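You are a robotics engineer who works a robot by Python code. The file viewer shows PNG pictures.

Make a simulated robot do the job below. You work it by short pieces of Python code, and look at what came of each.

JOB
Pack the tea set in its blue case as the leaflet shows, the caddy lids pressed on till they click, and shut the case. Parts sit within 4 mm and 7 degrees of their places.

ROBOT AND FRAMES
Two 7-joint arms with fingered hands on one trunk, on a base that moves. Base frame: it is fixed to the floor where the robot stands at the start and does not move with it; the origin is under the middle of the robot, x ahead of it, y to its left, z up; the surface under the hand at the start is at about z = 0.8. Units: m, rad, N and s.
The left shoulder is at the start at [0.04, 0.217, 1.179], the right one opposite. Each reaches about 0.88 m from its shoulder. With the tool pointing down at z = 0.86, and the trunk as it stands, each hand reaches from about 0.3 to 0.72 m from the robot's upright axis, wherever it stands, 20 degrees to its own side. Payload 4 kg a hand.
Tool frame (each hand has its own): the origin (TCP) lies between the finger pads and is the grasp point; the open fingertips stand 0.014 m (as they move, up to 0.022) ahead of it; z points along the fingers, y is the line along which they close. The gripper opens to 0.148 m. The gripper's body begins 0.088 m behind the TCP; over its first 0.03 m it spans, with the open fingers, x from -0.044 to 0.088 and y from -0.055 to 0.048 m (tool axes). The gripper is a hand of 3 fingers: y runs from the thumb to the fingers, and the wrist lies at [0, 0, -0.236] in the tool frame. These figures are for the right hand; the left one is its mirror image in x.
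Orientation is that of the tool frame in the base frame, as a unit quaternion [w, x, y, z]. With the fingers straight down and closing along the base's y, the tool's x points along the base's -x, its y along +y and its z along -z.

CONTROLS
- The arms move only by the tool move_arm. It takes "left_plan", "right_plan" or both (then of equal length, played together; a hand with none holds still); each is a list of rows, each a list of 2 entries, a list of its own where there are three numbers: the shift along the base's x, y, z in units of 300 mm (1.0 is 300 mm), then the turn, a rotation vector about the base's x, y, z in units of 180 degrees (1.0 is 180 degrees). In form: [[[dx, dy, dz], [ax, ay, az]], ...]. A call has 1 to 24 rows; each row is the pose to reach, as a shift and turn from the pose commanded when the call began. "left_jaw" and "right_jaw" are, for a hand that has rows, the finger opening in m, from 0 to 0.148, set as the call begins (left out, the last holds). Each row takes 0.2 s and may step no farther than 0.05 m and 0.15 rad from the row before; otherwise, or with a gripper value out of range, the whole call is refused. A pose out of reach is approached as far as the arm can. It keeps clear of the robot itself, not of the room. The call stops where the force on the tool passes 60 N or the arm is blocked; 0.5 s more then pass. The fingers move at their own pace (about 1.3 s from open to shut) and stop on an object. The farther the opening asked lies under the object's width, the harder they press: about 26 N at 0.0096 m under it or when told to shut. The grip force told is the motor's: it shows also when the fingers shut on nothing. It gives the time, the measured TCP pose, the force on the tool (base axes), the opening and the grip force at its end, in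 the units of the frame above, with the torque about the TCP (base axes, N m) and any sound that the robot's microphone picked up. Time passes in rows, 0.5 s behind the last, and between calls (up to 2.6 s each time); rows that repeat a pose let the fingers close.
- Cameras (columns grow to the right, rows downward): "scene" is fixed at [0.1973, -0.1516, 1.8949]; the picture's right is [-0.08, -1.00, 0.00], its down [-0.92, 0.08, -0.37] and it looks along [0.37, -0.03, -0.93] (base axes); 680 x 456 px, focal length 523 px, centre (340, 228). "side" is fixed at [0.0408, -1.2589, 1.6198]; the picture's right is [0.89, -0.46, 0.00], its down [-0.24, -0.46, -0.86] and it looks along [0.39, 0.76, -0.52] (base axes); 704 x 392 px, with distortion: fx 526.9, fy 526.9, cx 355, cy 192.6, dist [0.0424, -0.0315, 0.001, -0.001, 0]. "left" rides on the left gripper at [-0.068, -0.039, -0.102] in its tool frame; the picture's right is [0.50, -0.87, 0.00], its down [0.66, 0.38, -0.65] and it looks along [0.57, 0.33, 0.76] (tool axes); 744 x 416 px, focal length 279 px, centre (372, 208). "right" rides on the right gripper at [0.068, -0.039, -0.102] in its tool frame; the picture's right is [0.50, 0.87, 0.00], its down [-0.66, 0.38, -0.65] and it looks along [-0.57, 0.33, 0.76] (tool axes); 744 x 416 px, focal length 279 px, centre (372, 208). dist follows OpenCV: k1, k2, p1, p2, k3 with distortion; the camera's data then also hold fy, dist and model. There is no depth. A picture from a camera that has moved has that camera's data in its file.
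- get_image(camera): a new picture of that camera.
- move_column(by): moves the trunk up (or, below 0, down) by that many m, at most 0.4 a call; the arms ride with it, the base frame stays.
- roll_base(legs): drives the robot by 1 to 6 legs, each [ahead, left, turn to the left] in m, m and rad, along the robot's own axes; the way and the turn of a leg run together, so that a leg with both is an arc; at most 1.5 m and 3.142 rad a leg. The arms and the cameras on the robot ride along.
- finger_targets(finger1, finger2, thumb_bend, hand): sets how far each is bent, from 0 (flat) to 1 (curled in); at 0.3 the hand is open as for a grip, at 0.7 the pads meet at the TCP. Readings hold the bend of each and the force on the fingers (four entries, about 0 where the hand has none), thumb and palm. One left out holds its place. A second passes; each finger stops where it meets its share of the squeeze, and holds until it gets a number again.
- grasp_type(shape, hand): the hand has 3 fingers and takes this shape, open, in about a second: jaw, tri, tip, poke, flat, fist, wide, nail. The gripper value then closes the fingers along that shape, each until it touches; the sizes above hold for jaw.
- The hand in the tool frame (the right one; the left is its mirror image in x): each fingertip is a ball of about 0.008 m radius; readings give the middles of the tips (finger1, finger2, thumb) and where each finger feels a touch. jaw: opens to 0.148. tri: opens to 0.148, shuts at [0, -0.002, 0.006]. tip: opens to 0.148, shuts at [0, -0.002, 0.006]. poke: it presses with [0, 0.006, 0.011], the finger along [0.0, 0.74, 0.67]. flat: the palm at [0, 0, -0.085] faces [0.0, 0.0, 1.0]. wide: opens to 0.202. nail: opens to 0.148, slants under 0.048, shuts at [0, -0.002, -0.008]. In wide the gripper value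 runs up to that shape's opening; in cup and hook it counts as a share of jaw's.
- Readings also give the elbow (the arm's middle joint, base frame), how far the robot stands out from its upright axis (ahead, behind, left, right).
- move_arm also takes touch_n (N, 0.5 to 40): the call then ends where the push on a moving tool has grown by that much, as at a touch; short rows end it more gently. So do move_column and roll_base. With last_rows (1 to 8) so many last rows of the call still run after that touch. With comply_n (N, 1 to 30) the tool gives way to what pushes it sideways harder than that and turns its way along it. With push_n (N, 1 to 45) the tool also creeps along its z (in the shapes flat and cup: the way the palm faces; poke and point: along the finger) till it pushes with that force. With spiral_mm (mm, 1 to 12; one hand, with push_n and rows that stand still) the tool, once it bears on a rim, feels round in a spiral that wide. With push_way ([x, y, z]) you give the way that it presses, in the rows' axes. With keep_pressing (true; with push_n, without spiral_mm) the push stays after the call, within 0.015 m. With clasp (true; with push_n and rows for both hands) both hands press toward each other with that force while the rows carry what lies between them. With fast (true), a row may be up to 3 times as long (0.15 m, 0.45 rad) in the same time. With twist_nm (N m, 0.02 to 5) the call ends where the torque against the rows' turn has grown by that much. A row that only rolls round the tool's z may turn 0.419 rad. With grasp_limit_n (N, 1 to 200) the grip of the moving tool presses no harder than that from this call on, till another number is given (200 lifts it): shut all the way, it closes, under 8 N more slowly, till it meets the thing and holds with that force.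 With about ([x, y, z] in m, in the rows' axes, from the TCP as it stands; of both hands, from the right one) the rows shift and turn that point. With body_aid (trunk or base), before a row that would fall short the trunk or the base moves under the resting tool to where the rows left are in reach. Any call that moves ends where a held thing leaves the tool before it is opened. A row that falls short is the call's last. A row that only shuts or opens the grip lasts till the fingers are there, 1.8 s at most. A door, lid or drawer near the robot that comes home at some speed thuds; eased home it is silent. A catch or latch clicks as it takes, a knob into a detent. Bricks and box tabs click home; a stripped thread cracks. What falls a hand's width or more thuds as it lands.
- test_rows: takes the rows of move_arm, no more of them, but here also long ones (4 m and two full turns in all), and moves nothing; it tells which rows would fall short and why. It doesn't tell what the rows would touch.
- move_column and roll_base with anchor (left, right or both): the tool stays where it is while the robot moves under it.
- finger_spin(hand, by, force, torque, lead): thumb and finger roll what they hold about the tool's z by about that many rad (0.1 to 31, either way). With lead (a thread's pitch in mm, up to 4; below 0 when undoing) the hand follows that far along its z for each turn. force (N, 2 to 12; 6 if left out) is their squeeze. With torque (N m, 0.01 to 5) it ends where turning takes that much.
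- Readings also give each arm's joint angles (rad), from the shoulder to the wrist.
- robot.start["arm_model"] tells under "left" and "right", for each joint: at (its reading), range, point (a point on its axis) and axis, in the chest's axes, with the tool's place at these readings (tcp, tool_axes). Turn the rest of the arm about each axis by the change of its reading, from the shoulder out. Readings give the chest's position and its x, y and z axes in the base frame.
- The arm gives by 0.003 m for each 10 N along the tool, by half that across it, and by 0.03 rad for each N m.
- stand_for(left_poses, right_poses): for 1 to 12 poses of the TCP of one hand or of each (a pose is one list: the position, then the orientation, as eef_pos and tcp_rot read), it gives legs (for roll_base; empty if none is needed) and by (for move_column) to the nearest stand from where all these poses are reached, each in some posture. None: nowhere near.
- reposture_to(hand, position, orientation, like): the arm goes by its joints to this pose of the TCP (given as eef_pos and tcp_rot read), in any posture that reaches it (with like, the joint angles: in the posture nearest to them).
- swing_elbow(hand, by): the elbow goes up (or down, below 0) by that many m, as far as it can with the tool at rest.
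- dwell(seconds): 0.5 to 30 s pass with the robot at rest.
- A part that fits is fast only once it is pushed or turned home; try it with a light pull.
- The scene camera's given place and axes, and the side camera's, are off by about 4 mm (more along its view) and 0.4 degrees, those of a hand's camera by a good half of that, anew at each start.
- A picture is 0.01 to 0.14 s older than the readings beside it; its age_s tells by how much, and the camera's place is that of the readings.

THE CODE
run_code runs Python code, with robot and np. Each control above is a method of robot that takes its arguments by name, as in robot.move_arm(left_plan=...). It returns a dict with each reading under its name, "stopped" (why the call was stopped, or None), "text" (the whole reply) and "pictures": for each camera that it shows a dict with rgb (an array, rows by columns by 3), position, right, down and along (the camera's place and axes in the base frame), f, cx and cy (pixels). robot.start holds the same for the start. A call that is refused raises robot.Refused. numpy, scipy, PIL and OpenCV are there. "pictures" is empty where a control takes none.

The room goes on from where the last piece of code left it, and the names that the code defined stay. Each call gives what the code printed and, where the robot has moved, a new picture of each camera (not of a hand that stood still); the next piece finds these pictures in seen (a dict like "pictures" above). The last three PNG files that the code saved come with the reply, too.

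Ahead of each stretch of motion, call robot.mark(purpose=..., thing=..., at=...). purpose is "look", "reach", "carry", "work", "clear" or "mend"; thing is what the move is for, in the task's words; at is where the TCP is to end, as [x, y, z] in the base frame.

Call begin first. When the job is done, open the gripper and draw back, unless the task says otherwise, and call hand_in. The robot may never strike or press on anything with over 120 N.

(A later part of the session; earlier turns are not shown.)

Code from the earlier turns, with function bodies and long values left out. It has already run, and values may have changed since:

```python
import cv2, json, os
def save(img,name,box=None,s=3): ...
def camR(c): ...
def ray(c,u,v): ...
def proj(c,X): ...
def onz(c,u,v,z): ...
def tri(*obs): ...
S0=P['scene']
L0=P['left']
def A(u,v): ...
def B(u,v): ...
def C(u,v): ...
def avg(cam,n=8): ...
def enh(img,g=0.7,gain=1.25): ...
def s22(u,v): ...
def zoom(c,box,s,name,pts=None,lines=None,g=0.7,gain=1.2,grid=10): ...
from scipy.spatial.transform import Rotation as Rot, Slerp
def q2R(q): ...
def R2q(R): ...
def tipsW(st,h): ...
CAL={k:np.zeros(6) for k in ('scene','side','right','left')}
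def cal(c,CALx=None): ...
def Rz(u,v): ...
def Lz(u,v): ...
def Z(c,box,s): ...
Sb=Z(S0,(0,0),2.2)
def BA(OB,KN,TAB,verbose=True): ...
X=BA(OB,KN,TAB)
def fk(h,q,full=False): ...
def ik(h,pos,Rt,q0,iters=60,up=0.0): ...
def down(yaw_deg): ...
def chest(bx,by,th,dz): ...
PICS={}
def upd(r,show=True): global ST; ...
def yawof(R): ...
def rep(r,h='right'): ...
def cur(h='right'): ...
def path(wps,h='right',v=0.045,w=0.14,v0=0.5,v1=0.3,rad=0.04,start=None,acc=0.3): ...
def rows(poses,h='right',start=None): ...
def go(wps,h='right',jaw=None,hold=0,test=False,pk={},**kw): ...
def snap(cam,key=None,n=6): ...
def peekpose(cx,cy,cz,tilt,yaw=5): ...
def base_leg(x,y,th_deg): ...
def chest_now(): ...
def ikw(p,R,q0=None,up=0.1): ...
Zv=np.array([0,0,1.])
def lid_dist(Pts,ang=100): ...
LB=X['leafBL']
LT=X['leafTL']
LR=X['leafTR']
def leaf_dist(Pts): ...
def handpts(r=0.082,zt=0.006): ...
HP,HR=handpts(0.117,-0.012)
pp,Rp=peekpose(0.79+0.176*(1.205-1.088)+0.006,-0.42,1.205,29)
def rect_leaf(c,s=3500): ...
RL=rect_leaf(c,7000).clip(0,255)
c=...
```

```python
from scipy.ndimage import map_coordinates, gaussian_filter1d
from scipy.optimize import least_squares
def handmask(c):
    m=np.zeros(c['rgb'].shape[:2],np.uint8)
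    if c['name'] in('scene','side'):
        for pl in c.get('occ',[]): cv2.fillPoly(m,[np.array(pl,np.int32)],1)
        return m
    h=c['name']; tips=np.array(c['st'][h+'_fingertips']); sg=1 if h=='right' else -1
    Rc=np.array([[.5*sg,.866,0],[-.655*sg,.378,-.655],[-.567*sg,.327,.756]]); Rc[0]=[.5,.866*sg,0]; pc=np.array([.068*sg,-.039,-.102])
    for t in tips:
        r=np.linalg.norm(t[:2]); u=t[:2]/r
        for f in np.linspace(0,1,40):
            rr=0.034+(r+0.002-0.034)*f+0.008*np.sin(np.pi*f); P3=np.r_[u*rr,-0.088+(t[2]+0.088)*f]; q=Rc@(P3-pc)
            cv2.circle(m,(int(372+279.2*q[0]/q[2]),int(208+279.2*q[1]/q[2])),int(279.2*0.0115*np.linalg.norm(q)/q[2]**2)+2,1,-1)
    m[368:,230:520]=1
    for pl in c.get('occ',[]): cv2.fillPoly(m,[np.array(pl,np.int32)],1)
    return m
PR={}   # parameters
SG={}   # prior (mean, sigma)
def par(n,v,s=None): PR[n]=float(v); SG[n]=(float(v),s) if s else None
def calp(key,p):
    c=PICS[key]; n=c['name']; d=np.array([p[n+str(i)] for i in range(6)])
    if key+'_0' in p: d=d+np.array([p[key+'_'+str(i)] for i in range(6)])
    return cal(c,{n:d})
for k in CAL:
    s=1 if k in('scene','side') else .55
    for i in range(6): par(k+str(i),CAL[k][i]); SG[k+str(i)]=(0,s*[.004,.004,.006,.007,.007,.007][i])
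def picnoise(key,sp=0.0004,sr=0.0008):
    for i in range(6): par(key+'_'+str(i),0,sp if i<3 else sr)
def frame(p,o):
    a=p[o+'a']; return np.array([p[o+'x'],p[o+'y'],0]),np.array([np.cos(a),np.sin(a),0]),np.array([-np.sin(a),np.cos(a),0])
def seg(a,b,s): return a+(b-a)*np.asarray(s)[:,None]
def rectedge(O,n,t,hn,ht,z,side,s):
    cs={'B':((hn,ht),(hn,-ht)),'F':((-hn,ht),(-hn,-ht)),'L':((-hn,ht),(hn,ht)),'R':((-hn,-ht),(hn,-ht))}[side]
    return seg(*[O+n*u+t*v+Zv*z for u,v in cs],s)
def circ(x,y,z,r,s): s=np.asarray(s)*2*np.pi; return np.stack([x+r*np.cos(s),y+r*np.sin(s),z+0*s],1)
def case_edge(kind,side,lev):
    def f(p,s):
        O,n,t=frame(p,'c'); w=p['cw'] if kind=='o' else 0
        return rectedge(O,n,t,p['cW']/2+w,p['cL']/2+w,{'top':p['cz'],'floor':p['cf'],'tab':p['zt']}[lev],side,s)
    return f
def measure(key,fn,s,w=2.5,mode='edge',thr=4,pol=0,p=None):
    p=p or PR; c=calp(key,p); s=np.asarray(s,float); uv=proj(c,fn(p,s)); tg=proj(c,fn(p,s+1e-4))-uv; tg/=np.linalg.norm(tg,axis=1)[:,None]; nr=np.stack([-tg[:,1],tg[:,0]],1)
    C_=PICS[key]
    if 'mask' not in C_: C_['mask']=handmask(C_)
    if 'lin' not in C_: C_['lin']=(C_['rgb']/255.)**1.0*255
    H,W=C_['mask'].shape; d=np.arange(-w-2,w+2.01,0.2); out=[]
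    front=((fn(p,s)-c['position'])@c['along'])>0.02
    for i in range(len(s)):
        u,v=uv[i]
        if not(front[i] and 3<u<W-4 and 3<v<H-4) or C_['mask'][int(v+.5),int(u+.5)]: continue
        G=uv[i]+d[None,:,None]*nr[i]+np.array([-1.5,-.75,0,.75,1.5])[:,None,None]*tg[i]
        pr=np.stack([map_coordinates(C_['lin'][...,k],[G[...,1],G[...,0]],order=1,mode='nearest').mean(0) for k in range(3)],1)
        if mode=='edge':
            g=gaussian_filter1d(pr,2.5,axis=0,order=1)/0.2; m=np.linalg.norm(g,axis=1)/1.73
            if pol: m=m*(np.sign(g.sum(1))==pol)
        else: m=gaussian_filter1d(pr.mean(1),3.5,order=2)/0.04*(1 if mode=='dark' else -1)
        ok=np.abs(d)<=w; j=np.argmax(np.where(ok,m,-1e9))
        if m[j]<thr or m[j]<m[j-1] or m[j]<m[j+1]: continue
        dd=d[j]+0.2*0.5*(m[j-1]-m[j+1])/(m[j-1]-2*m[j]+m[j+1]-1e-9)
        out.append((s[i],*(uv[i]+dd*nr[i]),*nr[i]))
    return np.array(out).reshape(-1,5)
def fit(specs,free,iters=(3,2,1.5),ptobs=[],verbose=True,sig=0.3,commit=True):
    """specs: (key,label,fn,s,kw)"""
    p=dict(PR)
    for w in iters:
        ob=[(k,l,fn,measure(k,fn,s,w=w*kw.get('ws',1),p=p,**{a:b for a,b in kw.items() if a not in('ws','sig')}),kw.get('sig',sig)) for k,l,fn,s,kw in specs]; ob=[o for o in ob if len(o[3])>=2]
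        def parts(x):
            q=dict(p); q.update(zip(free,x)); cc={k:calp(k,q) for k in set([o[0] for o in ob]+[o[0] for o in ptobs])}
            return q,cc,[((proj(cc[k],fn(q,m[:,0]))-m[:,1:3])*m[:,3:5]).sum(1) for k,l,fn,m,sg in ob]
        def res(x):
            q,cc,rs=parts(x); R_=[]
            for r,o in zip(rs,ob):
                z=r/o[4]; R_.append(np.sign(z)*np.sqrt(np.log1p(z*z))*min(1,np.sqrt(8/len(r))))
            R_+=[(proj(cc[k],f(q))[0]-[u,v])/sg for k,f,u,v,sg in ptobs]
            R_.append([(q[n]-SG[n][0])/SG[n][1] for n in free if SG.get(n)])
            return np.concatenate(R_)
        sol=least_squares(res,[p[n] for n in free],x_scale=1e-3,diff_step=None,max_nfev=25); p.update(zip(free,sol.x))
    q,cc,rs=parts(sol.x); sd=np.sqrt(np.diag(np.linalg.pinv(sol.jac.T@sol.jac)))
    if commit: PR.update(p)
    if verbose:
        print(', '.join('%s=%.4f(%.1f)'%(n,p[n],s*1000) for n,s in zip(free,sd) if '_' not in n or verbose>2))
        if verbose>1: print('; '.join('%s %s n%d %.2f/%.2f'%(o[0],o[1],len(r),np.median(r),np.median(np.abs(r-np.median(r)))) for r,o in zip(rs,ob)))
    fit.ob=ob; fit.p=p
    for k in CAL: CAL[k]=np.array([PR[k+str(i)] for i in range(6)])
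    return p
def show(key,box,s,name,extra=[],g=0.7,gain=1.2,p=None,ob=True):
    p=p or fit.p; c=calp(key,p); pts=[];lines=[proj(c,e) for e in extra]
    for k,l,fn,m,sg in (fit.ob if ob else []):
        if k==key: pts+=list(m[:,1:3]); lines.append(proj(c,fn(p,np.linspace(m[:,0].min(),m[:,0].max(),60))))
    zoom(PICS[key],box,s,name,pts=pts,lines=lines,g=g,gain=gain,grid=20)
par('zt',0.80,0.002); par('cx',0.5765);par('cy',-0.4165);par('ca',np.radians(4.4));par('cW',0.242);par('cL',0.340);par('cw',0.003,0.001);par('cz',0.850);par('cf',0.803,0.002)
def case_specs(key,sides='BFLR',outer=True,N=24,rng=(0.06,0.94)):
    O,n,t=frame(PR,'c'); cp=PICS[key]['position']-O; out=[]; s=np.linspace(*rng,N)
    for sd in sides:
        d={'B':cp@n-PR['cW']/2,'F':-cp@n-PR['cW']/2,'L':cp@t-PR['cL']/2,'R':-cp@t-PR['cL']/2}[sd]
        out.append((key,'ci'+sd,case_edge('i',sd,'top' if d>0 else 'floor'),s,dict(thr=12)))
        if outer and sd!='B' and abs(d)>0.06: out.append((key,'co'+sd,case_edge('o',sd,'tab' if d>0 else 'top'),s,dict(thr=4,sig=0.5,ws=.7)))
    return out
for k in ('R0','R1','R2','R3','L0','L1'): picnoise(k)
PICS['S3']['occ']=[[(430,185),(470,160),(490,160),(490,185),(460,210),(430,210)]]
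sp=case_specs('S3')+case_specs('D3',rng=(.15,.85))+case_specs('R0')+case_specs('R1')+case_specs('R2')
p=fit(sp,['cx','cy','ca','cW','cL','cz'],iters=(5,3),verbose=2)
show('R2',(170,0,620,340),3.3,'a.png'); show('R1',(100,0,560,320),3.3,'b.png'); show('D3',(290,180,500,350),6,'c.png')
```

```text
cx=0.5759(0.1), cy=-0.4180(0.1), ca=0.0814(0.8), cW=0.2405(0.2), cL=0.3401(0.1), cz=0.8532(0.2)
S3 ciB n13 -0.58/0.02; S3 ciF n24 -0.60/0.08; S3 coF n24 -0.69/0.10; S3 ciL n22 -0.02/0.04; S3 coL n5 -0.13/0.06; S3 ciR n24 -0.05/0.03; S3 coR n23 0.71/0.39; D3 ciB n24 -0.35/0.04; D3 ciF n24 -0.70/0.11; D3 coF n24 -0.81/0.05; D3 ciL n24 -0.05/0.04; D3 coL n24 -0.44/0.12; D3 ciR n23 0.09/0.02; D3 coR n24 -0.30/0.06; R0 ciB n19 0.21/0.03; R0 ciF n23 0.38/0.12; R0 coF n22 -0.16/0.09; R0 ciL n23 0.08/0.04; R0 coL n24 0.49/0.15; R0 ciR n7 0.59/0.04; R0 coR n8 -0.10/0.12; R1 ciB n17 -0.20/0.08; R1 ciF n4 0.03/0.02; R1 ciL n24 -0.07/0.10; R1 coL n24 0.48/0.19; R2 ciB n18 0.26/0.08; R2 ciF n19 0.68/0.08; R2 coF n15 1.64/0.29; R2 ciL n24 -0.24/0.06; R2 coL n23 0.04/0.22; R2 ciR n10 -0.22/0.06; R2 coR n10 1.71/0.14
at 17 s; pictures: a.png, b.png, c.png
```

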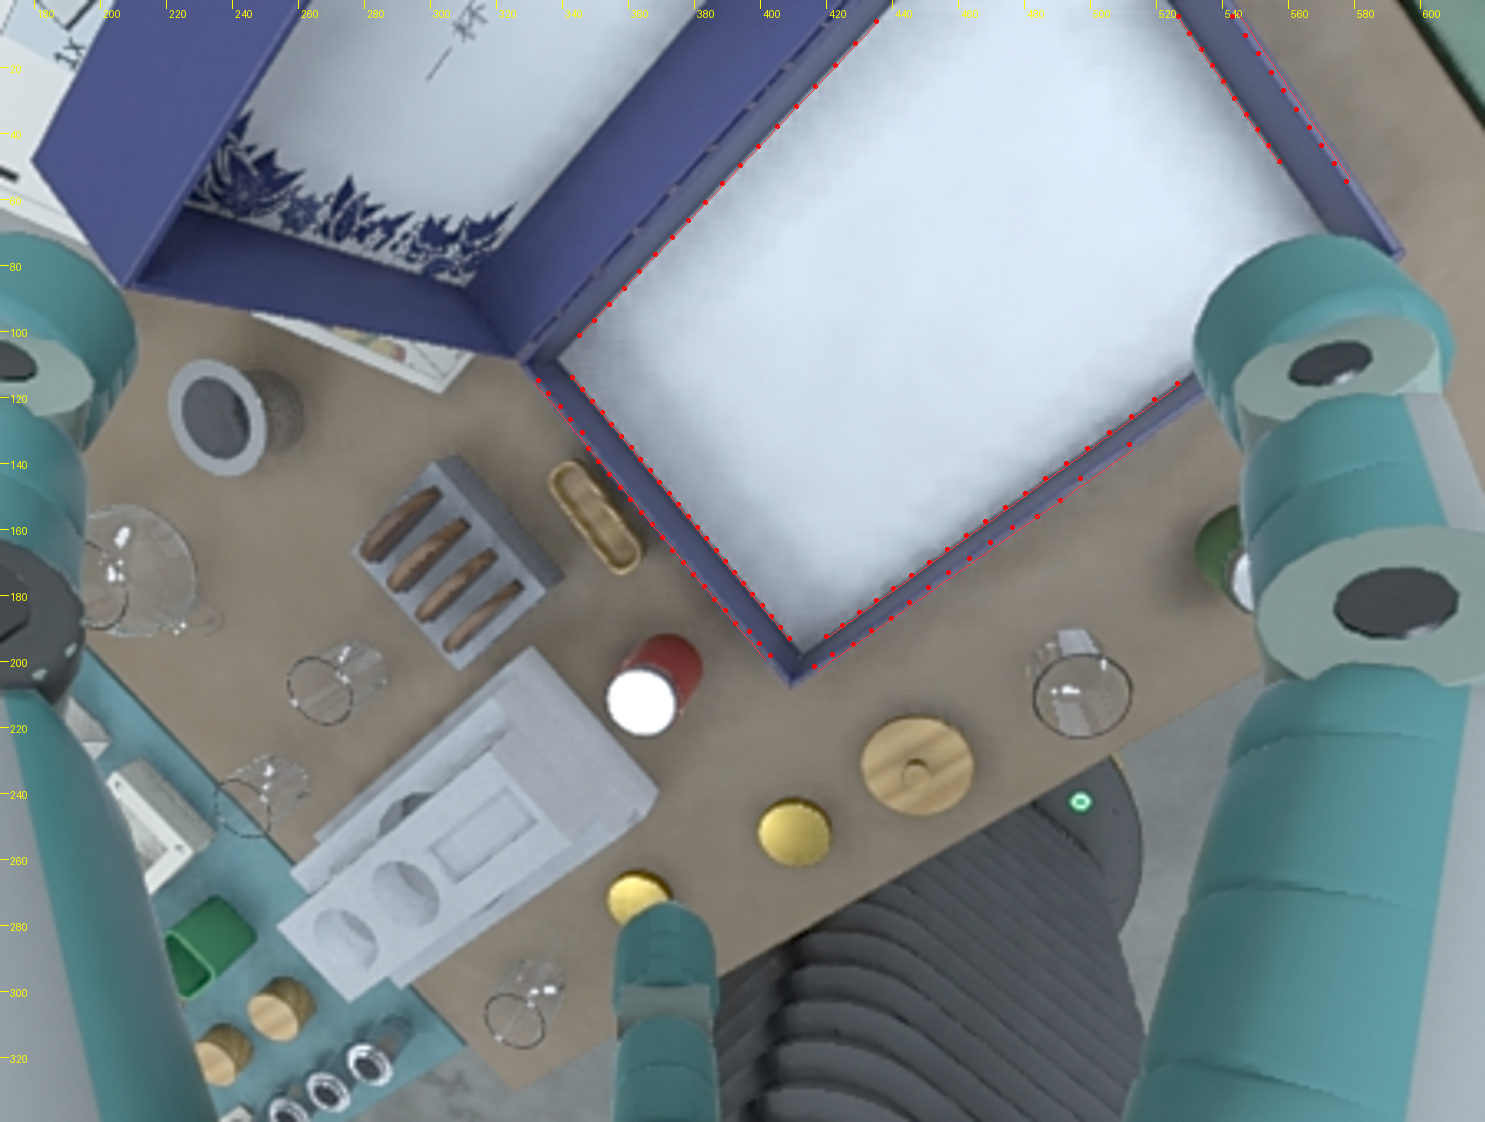

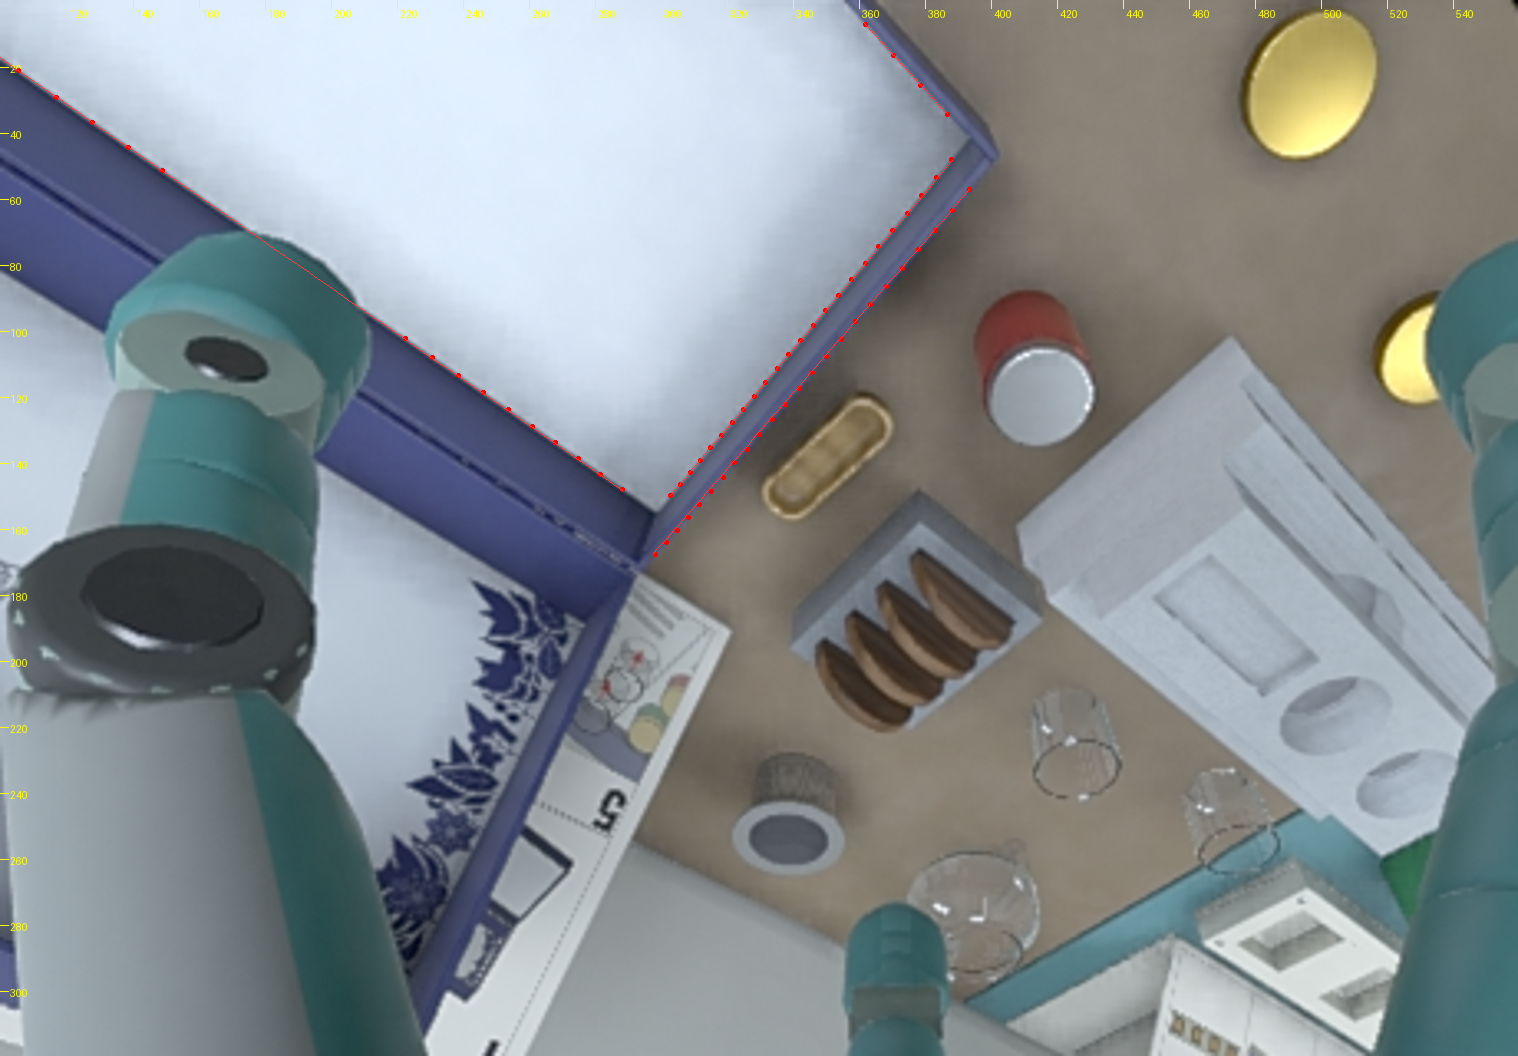

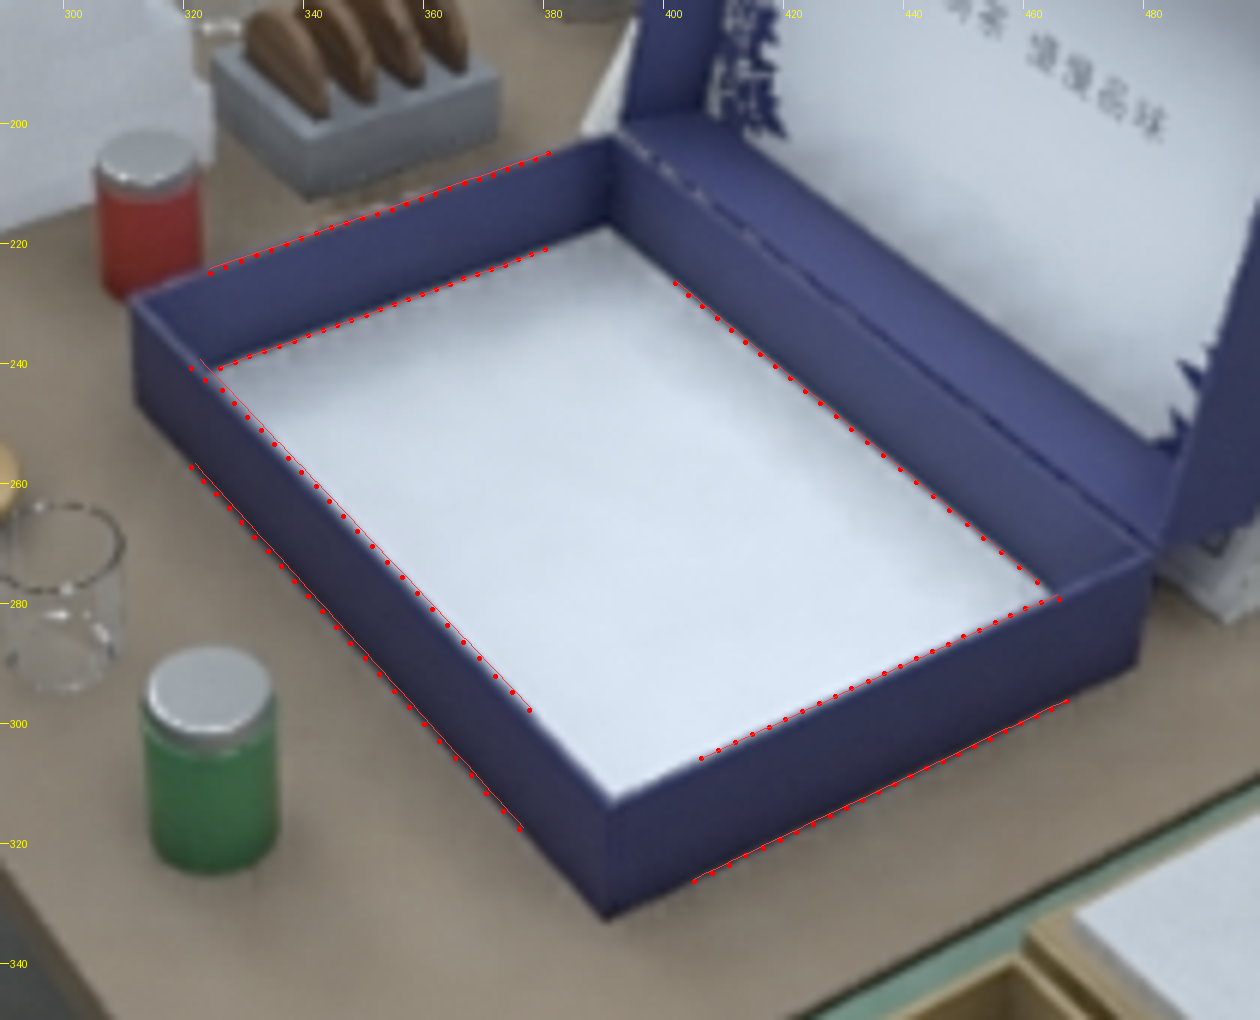

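```python
def box_edge(o,side,lev):
    def f(p,s):
        O,n,t=frame(p,o); return rectedge(O,n,t,p[o+'W']/2,p[o+'L']/2,p[o+'z']-(p['ih'] if lev=='bot' else 0),side,s)
    return f
def hole(o,k):
    def f(p,s):
        O,n,t=frame(p,o); c=O+n*p[k+'u']+t*p[k+'v']; return circ(c[0],c[1],p[o+'z'],p[k+'r'],s)
    return f
def slot(o,k,side):
    def f(p,s):
        O,n,t=frame(p,o); c=O+n*p[k+'u']+t*p[k+'v']; return rectedge(c,n,t,p[k+'W']/2,p[k+'L']/2,p[o+'z'],side,s)
    return f
def ring(o,r='r',z='z'): return lambda p,s:circ(p[o+'x'],p[o+'y'],p[o+z],p[o+r],s)
def tabedge(side):
    def f(p,s):
        O,n,t=frame(p,'T'); return seg(O+Zv*p['zt'],O+Zv*p['zt']+(-t*0.88 if side=='F' else n*0.67),s)
    return f
par('Tx',0.2345);par('Ty',0.193);par('Ta',np.radians(5.0))
# inserts: frame n along their length, pointing to the caddy-hole end
c1=(X['insTopFR']+X['insTopBL'])/2; par('Ax',c1[0]);par('Ay',c1[1]);par('Aa',np.radians(94.7));par('AW',0.238);par('AL',0.074);par('Az',0.918);par('ih',0.0393)
O,n,t=frame(PR,'A')
for k,uv in (('h1',Lz(463,500)),('h2',Lz(641,385))):
    q=onz(cal(L0),*uv[1:],0.918)-O; par(k+'u',q@n);par(k+'v',q@t);par(k+'r',0.0235)
q=np.mean([X['slot%d'%i] for i in (1,2,3,4)],0)-O; par('s1u',q@n);par('s1v',q@t);par('s1W',0.083);par('s1L',0.029)
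par('infx',0.781);par('infy',-0.0447);par('infz',0.852);par('infr',0.034);par('infri',0.024)
cups0={'k1':(0.3226,0.0827),'k2':tuple(onz(cal(S0),*B(134,545)[1:],0.855)[:2]),'k3':(0.6067,0.0263),'k4':tuple(onz(calp('S3',PR),451,340,0.855)[:2])}
for k,(x,y) in cups0.items(): par(k+'x',x);par(k+'y',y);par(k+'z',0.855);par(k+'r',0.0255)
PICS['D3']['occ']=[]
s20=np.linspace(.05,.95,20); sc=np.linspace(0,1,32,endpoint=False)
spA=[(k,'A'+sd,box_edge('A',sd,'top'),s20,dict(thr=3)) for k,sds in {'S3':'BLRF','L0':'BFLR','R0':'L','R1':'LB','R2':'B','D3':'B'}.items() for sd in sds if not(k=='S3' and sd=='F')]
spA+=[(k,h,hole('A',h),sc,dict(thr=3,sig=.4)) for k in('S3','L0','R1','R2') for h in('h1','h2')]
spI=[(k,'inf'+r,ring('inf',r),sc,dict(thr=4,ws=.7)) for k in('S3','R0','R1','R2','D3') for r in('r','ri')]
spK=[(k,o,ring(o),sc,dict(mode='dark',thr=5)) for o,ks in {'k1':['S3','L0','R2','D3'],'k2':['S3','L0','R1','R2'],'k3':['S3','R0','R1','R2'],'k4':['S3','R2','D3']}.items() for k in ks]
spT=[('S3','TF',tabedge('F'),np.linspace(.02,.9,30),dict(thr=2,sig=.5)),('L0','TF',tabedge('F'),np.linspace(.02,.7,30),dict(thr=2)),('L1','TF',tabedge('F'),np.linspace(.02,.5,30),dict(thr=2)),('R0','TF',tabedge('F'),np.linspace(.02,.6,30),dict(thr=2)),('R1','TF',tabedge('F'),np.linspace(.02,.6,30),dict(thr=2)),('R2','TF',tabedge('F'),np.linspace(.02,.95,30),dict(thr=2))]
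fit(spA,['Ax','Ay','Aa','AW','AL']+[h+x for h in('h1','h2') for x in 'uvr'],iters=(3,2)); fit(spI,['infx','infy','infz','infr','infri'],iters=(3,2)); fit(spK,[o+x for o in cups0 for x in 'xyr'],iters=(4,2)); fit(spT,['Tx','Ta'],iters=(4,2))
R2z=Z(PICS['R2'],(170,0),3.3);R1z=Z(PICS['R1'],(200,0),3.3)
ptobs=[]
def addpt(n,obs):
    x=tri(*[(calp(k,PR),u,v) for k,u,v in obs])[0]
    for i in range(3): par(n+'_'+'xyz'[i],x[i])
    for k,u,v in obs: ptobs.append((k,(lambda n:lambda p:[p[n+'_x'],p[n+'_y'],p[n+'_z']])(n),u,v,0.6))
    return [n+'_'+a for a in 'xyz']
fp=addpt('lTLb',[('S3',*A(308,358)[1:]),('D3',*C(742,100)[1:]),('R2',*R2z(32,160)[1:])])+addpt('lTLf',[('S3',*A(335,461)[1:]),('D3',*C(692,103)[1:]),('R2',*R2z(124,288)[1:])])
fp+=addpt('lTRf',[('S3',*A(1262,328)[1:]),('D3',*C(1004,277)[1:]),('R0',1.5,323.5)])+addpt('lfBL',[('S3',*Sb(708,425)[1:]),('R0',*Rz(285,535)[1:]),('R1',*R1z(403,632)[1:]),('R2',*R2z(443,394)[1:])])
camfree=[k+str(i) for k in CAL for i in range(6)]; nz=[k+'_'+str(i) for k in ('R0','R1','R2','L0','L1') for i in range(6)]
objfree=['zt','cx','cy','ca','cW','cL','cz','cf','Ax','Ay','Aa','AW','AL','Az','Tx','Ta','infx','infy','infz','infr','infri']+[h+x for h in('h1','h2') for x in 'uvr']+[o+x for o in cups0 for x in 'xyzr']
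spC=[s for s in sp if not(s[0]=='R2' and s[1].startswith('co'))]
import time; t0=time.time()
p=fit(spC+spA+spI+spK+spT,camfree+nz+objfree+fp,iters=(2,1.5),ptobs=ptobs,verbose=2); print(time.time()-t0)
print({k:np.round([p[k+'_'+str(i)]*1000 for i in range(6)],2) for k in ('R0','R1','R2','L0','L1')})
show('L0',(220,0,620,230),3.5,'a.png'); show('S3',(150,130,380,400),4.5,'b.png')
```

```text
Ax=0.4668(0.1), Ay=0.0134(0.1), Aa=1.6554(1.5), AW=0.2382(0.2), AL=0.0750(0.2), h1u=0.0781(0.3), h1v=-0.0003(0.3), h1r=0.0249(0.2), h2u=0.0082(0.2), h2v=-0.0001(0.2), h2r=0.0251(0.2)
infx=0.7821(0.3), infy=-0.0451(0.3), infz=0.8526(0.4), infr=0.0358(0.2), infri=0.0251(0.2)
k1x=0.3223(0.2), k1y=0.0826(0.2), k1r=0.0244(0.2), k2x=0.5754(0.2), k2y=0.1590(0.2), k2r=0.0244(0.1), k3x=0.6076(0.3), k3y=0.0274(0.2), k3r=0.0243(0.2), k4x=0.3502(0.3), k4y=-0.3905(0.3), k4r=0.0245(0.2)
Tx=0.2356(0.2), Ta=0.0849(0.8)
scene0=0.0031(1.6), scene1=0.0011(1.6), scene2=0.0042(2.5), scene3=-0.0070(1.5), scene4=0.0037(1.5), scene5=0.0065(1.6), side0=0.0026(2.1), side1=0.0007(2.0), side2=0.0035(3.2), side3=-0.0045(1.3), side4=0.0022(1.6), side5=0.0016(1.5), right0=0.0000(0.6), right1=-0.0007(0.7), right2=-0.0002(1.3), right3=0.0028(0.8), right4=0.0012(1.1), right5=0.0005(1.5), left0=-0.0012(1.1), left1=-0.0005(1.2), left2=-0.0036(1.1), left3=-0.0013(1.9), left4=-0.0012(2.2), left5=0.0018(1.4), zt=0.7995(1.2), cx=0.5756(0.6), cy=-0.4177(0.6), ca=0.0789(1.8), cW=0.2400(0.6), cL=0.3398(0.8), cz=0.8547(1.2), cf=0.8042(1.2), Ax=0.4686(0.7), Ay=0.0142(0.8), Aa=1.6541(2.0), AW=0.2377(0.7), AL=0.0749(0.3), Az=0.9201(1.2), Tx=0.2354(1.1), Ta=0.0872(1.6), infx=0.7841(0.9), infy=-0.0451(0.9), infz=0.8529(1.3), infr=0.0360(0.2), infri=0.0252(0.2), h1u=0.0777(0.4), h1v=-0.0003(0.2), h1r=0.0250(0.2), h2u=0.0079(0.3), h2v=-0.0001(0.2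), h2r=0.0251(0.2), k1x=0.3237(0.9), k1y=0.0837(1.1), k1z=0.8559(1.3), k1r=0.0244(0.1), k2x=0.5768(0.8), k2y=0.1603(1.2), k2z=0.8559(1.3), k2r=0.0245(0.1), k3x=0.6098(0.7), k3y=0.0283(1.0), k3z=0.8551(1.3), k3r=0.0245(0.2), k4x=0.3516(0.7), k4y=-0.3898(0.7), k4z=0.8554(1.2), k4r=0.0244(0.2)
S3 ciB n13 0.03/0.04; S3 ciF n23 -0.07/0.08; S3 coF n24 -0.01/0.08; S3 ciL n23 0.00/0.06; S3 coL n7 -0.25/0.05; S3 ciR n24 -0.07/0.08; S3 coR n23 0.75/0.27; D3 ciB n24 0.05/0.03; D3 ciF n23 -0.16/0.09; D3 coF n24 0.12/0.05; D3 ciL n24 0.15/0.04; D3 coL n24 -0.33/0.13; D3 ciR n23 -0.08/0.04; D3 coR n24 0.17/0.05; R0 ciB n19 0.04/0.02; R0 ciF n23 0.03/0.08; R0 coF n22 -0.15/0.06; R0 ciL n23 -0.08/0.02; R0 coL n22 0.30/0.14; R0 ciR n7 0.24/0.04; R0 coR n9 -0.39/0.10; R1 ciB n17 0.01/0.01; R1 ciF n4 0.07/0.01; R1 ciL n24 -0.09/0.02; R1 coL n24 0.41/0.08; R2 ciB n18 -0.10/0.02; R2 ciF n19 0.05/0.03; R2 ciL n24 0.02/0.02; R2 ciR n11 -0.03/0.03; S3 AB n20 -0.01/0.10; S3 AL n20 -0.06/0.02; S3 AR n20 0.06/0.05; L0 AB n20 0.01/0.02; L0 AF n18 0.00/0.03; L0 AL n13 1.38/0.09; L0 AR n19 -0.02/0.08; R0 AL n4 0.00/0.03; R1 AL n10 -0.01/0.01; R2 AB n20 0.03/0.03; S3 h1 n27 0.02/0.06; S3 h2 n27 0.05/0.07; L0 h1 n27 0.00/0.10; L0 h2 n27 -0.04/0.16; R1 h1 n8 -0.01/0.09; R1 h2 n30 -0.02/0.13; R2 h1 n26 -0.04/0.08; R2 h2 n29 0.01/0.14; S3 infr n32 -0.01/0.06; S3 infri n32 -0.01/0.04; R0 infr n22 0.03/0.13; R0 infri n26 0.01/0.10; R1 infr n32 0.01/0.06; R1 infri n32 -0.02/0.05; R2 infr n32 -0.03/0.10; R2 infri n32 -0.04/0.07; D3 infr n27 -0.03/0.15; D3 infri n32 0.19/0.11; S3 k1 n32 0.02/0.05; L0 k1 n32 -0.05/0.06; R2 k1 n28 -0.02/0.11; D3 k1 n24 0.16/0.21; S3 k2 n32 0.00/0.06; L0 k2 n31 -0.02/0.08; R1 k2 n28 0.02/0.11; R2 k2 n27 -0.01/0.10; S3 k3 n32 0.06/0.08; R0 k3 n27 0.01/0.11; R1 k3 n27 -0.03/0.10; R2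 k3 n26 -0.06/0.11; S3 k4 n32 0.00/0.09; R2 k4 n32 -0.02/0.09; D3 k4 n26 0.07/0.06; S3 TF n30 0.10/0.09; L0 TF n22 0.02/0.10; L1 TF n18 0.09/0.20; R0 TF n19 -0.06/0.10; R1 TF n8 -0.04/0.13; R2 TF n16 0.07/0.08
25.846812963485718
{'R0': array([ 0.15, -0.28,  0.15,  0.6 ,  0.52, -0.65]), 'R1': array([-0.12,  0.13,  0.01, -0.27, -0.7 ,  0.95]), 'R2': array([-0.03,  0.13, -0.16, -0.21,  0.23, -0.27]), 'L0': array([-0.08, -0.2 , -0.09,  0.33, -0.13, -0.02]), 'L1': array([ 0.04,  0.19,  0.04, -0.39,  0.08,  0.09])}
at 17 s; pictures: a.png, b.png
```

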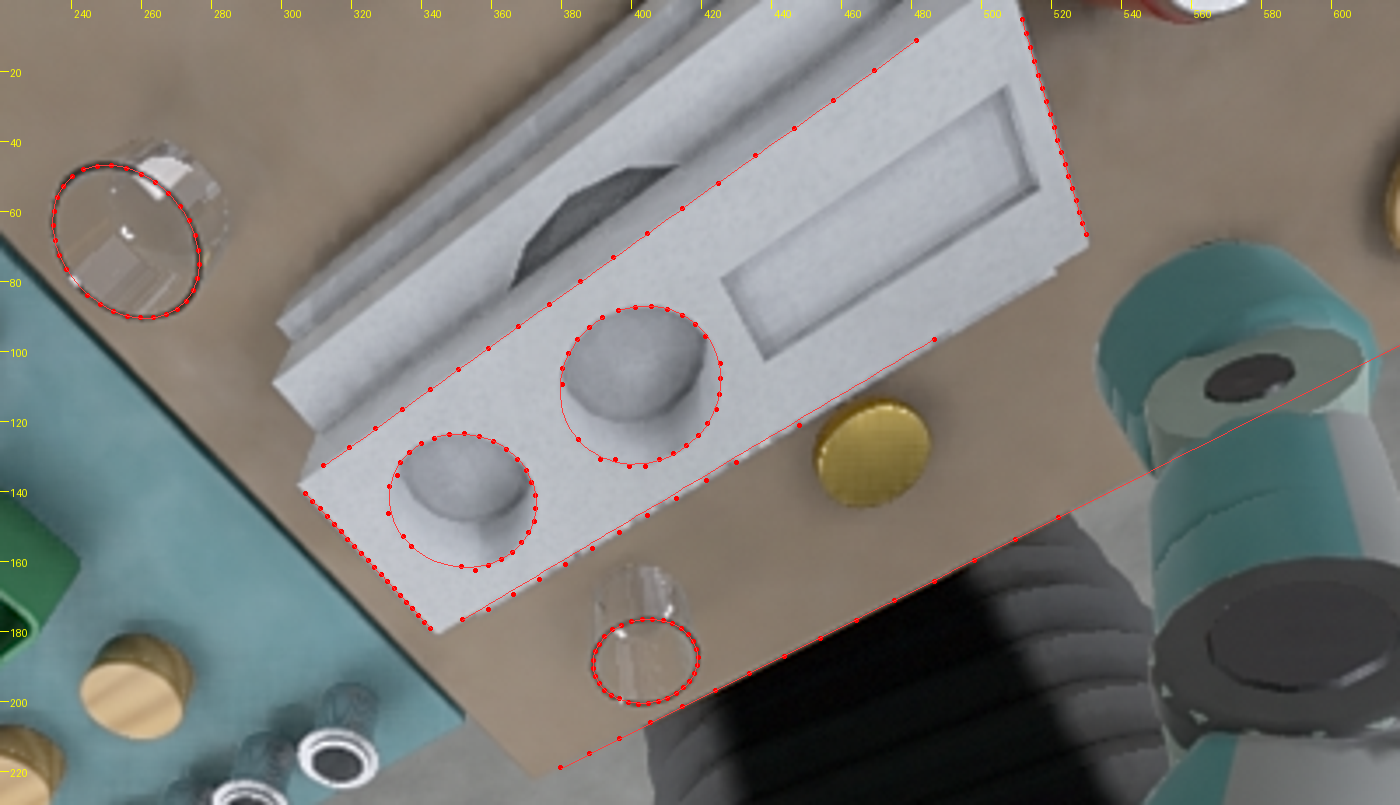

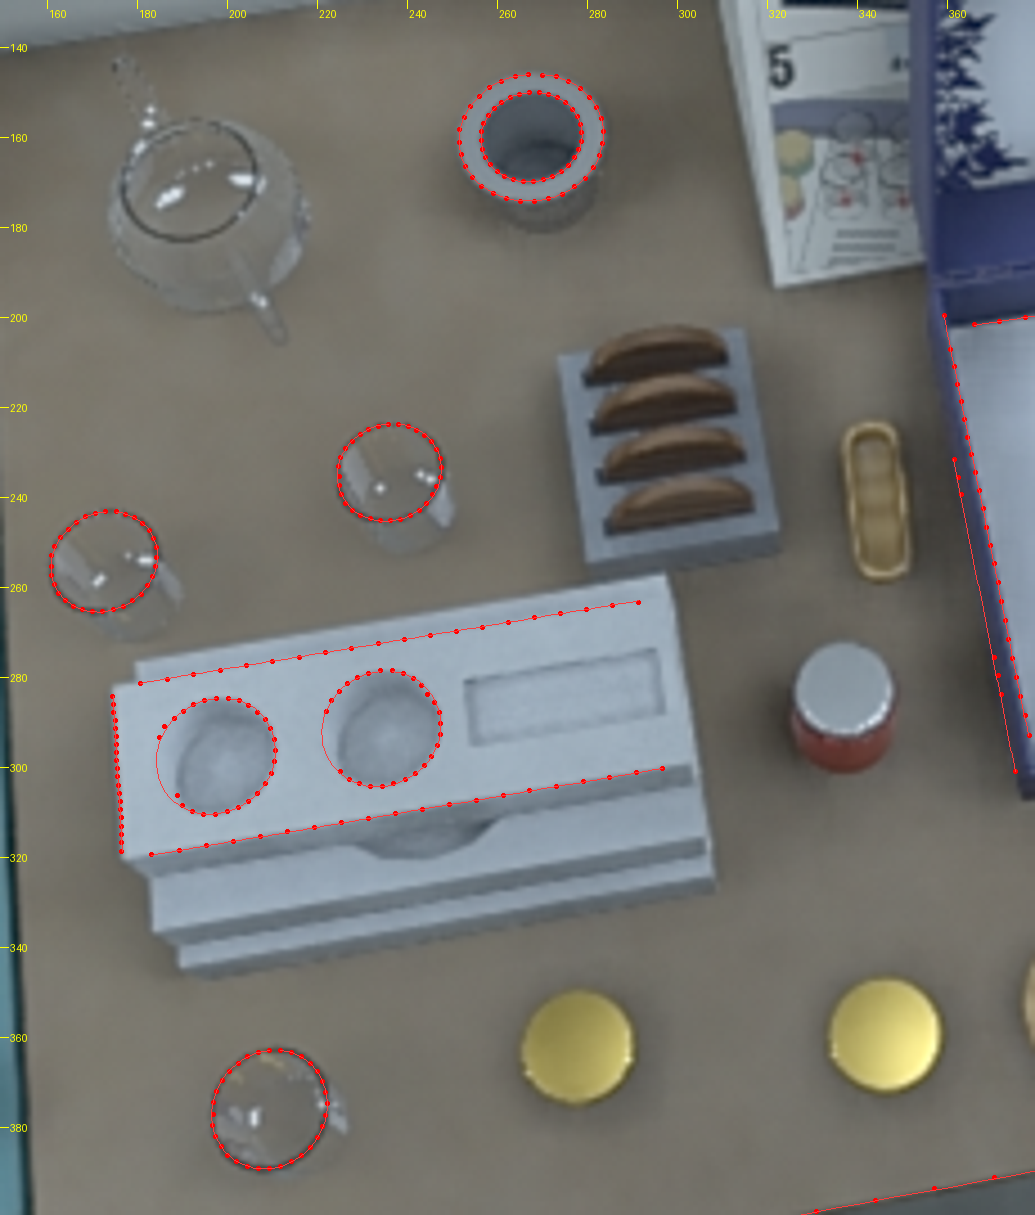

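```python
SG['zt']=(0.80,0.0005); PR['ih']=0.04
for o,w,z in (('B',0.125,0.88),('C',0.136,0.84)):
    for a in 'xya': par(o+a,PR['A'+a])
    par(o+'W',0.238);par(o+'L',w);par(o+'z',z)
spB=[('S3','BL',box_edge('B','L','top'),s20,dict(thr=3)),('S3','BR',box_edge('B','R','top'),s20,dict(thr=3)),('L0','BR',box_edge('B','R','top'),s20,dict(thr=3)),('R0','BL',box_edge('B','L','top'),s20,dict(thr=3)),
 ('S3','BB',box_edge('B','B','top'),np.linspace(.03,.25,6),dict(thr=3)),('L0','BB',box_edge('B','B','top'),np.linspace(.8,.97,6),dict(thr=3)),
 ('S3','CL',box_edge('C','L','top'),s20,dict(thr=3,ws=.7)),('S3','CLb',box_edge('C','L','bot'),s20,dict(thr=3,ws=.7)),('R0','CLb',box_edge('C','L','bot'),s20,dict(thr=3)),('L0','CRb',box_edge('C','R','bot'),s20,dict(thr=3)),('R2','CRb',box_edge('C','R','bot'),np.linspace(.05,.5,10),dict(thr=3)),('R1','CFb',box_edge('C','F','bot'),s20,dict(thr=3)),('R2','CFb',box_edge('C','F','bot'),s20,dict(thr=3))]
p=fit(spB,['Bx','By','Ba','BL','Cx','Cy','Ca','CL'],iters=(2.5,1.5),verbose=2)
O,n,t=frame(PR,'A'); yA=np.degrees(PR['Aa']); RA=down(yA)
gA=O+n*(-0.004)+RA.apply([0,0.015,0])+Zv*0.912; print(gA,yA)
p0,R0_=cur()
wp=[(p0+[-0.015,0,0.11],R0_,0.05),((0.60,-0.25,1.16),Rot.from_euler('y',-10,degrees=True)*down(130),0.1),(gA+[0,0,0.07],RA)]
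ps=path(wp); print(len(ps),min((lid_dist(p+R.apply(HP))-HR).min() for p,R in ps))
go(wp,test=True)
```

```text
Bx=0.4687(0.1), By=0.0141(0.2), Ba=1.6550(1.4), BL=0.1209(0.2), Cx=0.4684(0.1), Cy=0.0143(0.2), Ca=1.6556(1.6), CL=0.1388(0.2)
S3 BL n20 0.00/0.01; S3 BR n20 -0.19/0.04; L0 BR n16 0.08/0.01; R0 BL n5 0.03/0.02; S3 BB n5 -0.03/0.06; L0 BB n6 0.01/0.02; S3 CL n20 -0.14/0.02; S3 CLb n19 0.21/0.09; R0 CLb n9 0.01/0.06; L0 CRb n14 0.08/0.06; R2 CRb n10 -0.74/0.01; R1 CFb n20 0.01/0.06; R2 CFb n20 -0.02/0.02
[0.4539 0.0089 0.912 ] 94.7702917233926
18 0.0270221517492759
18 rows; every row is in reach
right fingertips at the last pose, as now bent (base frame): [[0.406, -0.09, 0.996], [0.391, 0.1, 0.995], [0.562, 0.018, 0.998]]
at 17 s; pictures: scene, side
```

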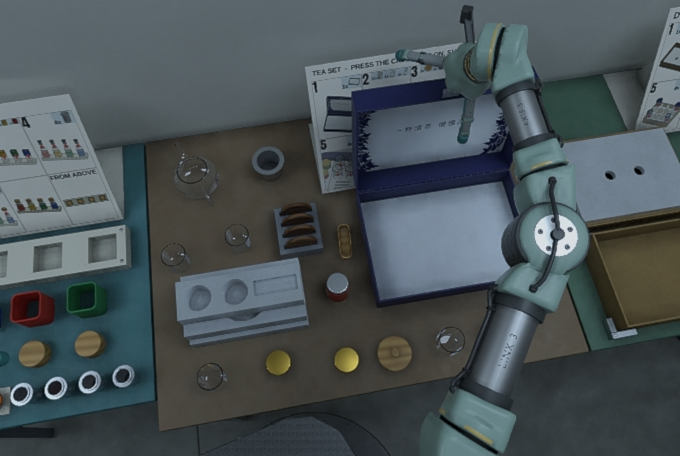

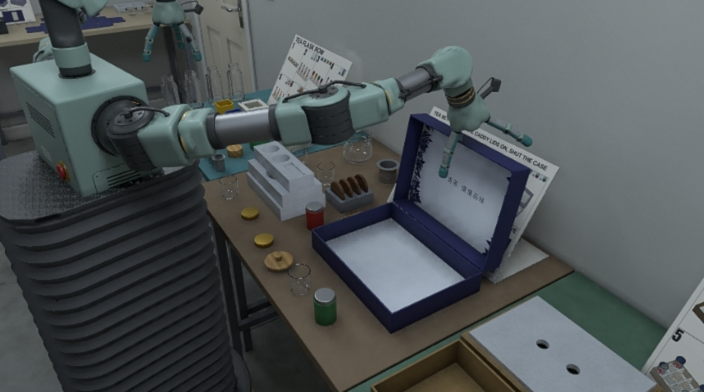

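```python
robot.mark(purpose='reach',thing='caddy insert (top of the stack)',at=gA.round(4).tolist())
r=go(wp); snap('right','R4'); picnoise('R4')
spA4=[('R4','A'+sd,box_edge('A',sd,'top'),s20,dict(thr=3)) for sd in 'BLR']+[('R4',h,hole('A',h),sc,dict(thr=3)) for h in('h1','h2')]+[('R4','s'+sd,slot('A','s1',sd),s20,dict(thr=3)) for sd in 'BLR']
p=fit(spA4,['Ax','Ay','Aa','Az','s1u','s1v','s1L'],iters=(6,3,2),verbose=2,commit=False)
show('R4',(0,0,744,416),2,'a.png')
```

```text
t 21.9 stopped: None | pos [0.4521 0.0107 0.9832] yaw 94.8 z [-0.001 -0.007 -1.   ] F [1.1, 0.4, 0.7] M [0.02, -0.02, -0.04] gap 0.2021 grip 0.1 ff [0.0, 0.1, 0.0, 0.1, 0.0, 0.1]
   q [ 1.66  0.42 -1.55  1.85 -2.12  1.96  1.  ] tips [[0.0947, 0.0549, -0.0124], [-0.0943, 0.0559, -0.012], [0.0004, -0.1091, -0.0137]]
   >> right joints allow a turn about the tool's z of: [2.443, -4.014]
Ax=0.4675(0.1), Ay=0.0161(0.1), Aa=1.6539(0.9), Az=0.9182(0.2), s1u=-0.0710(0.1), s1v=-0.0000(0.1), s1L=0.0301(0.1)
R4 AB n20 -0.05/0.05; R4 AL n15 -0.04/0.08; R4 AR n15 0.02/0.16; R4 h1 n32 -0.08/0.11; R4 h2 n32 -0.07/0.08; R4 sB n19 -0.00/0.05; R4 sL n13 -0.02/0.04; R4 sR n8 0.01/0.07
at 22 s; pictures: scene, right, side, a.png
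```

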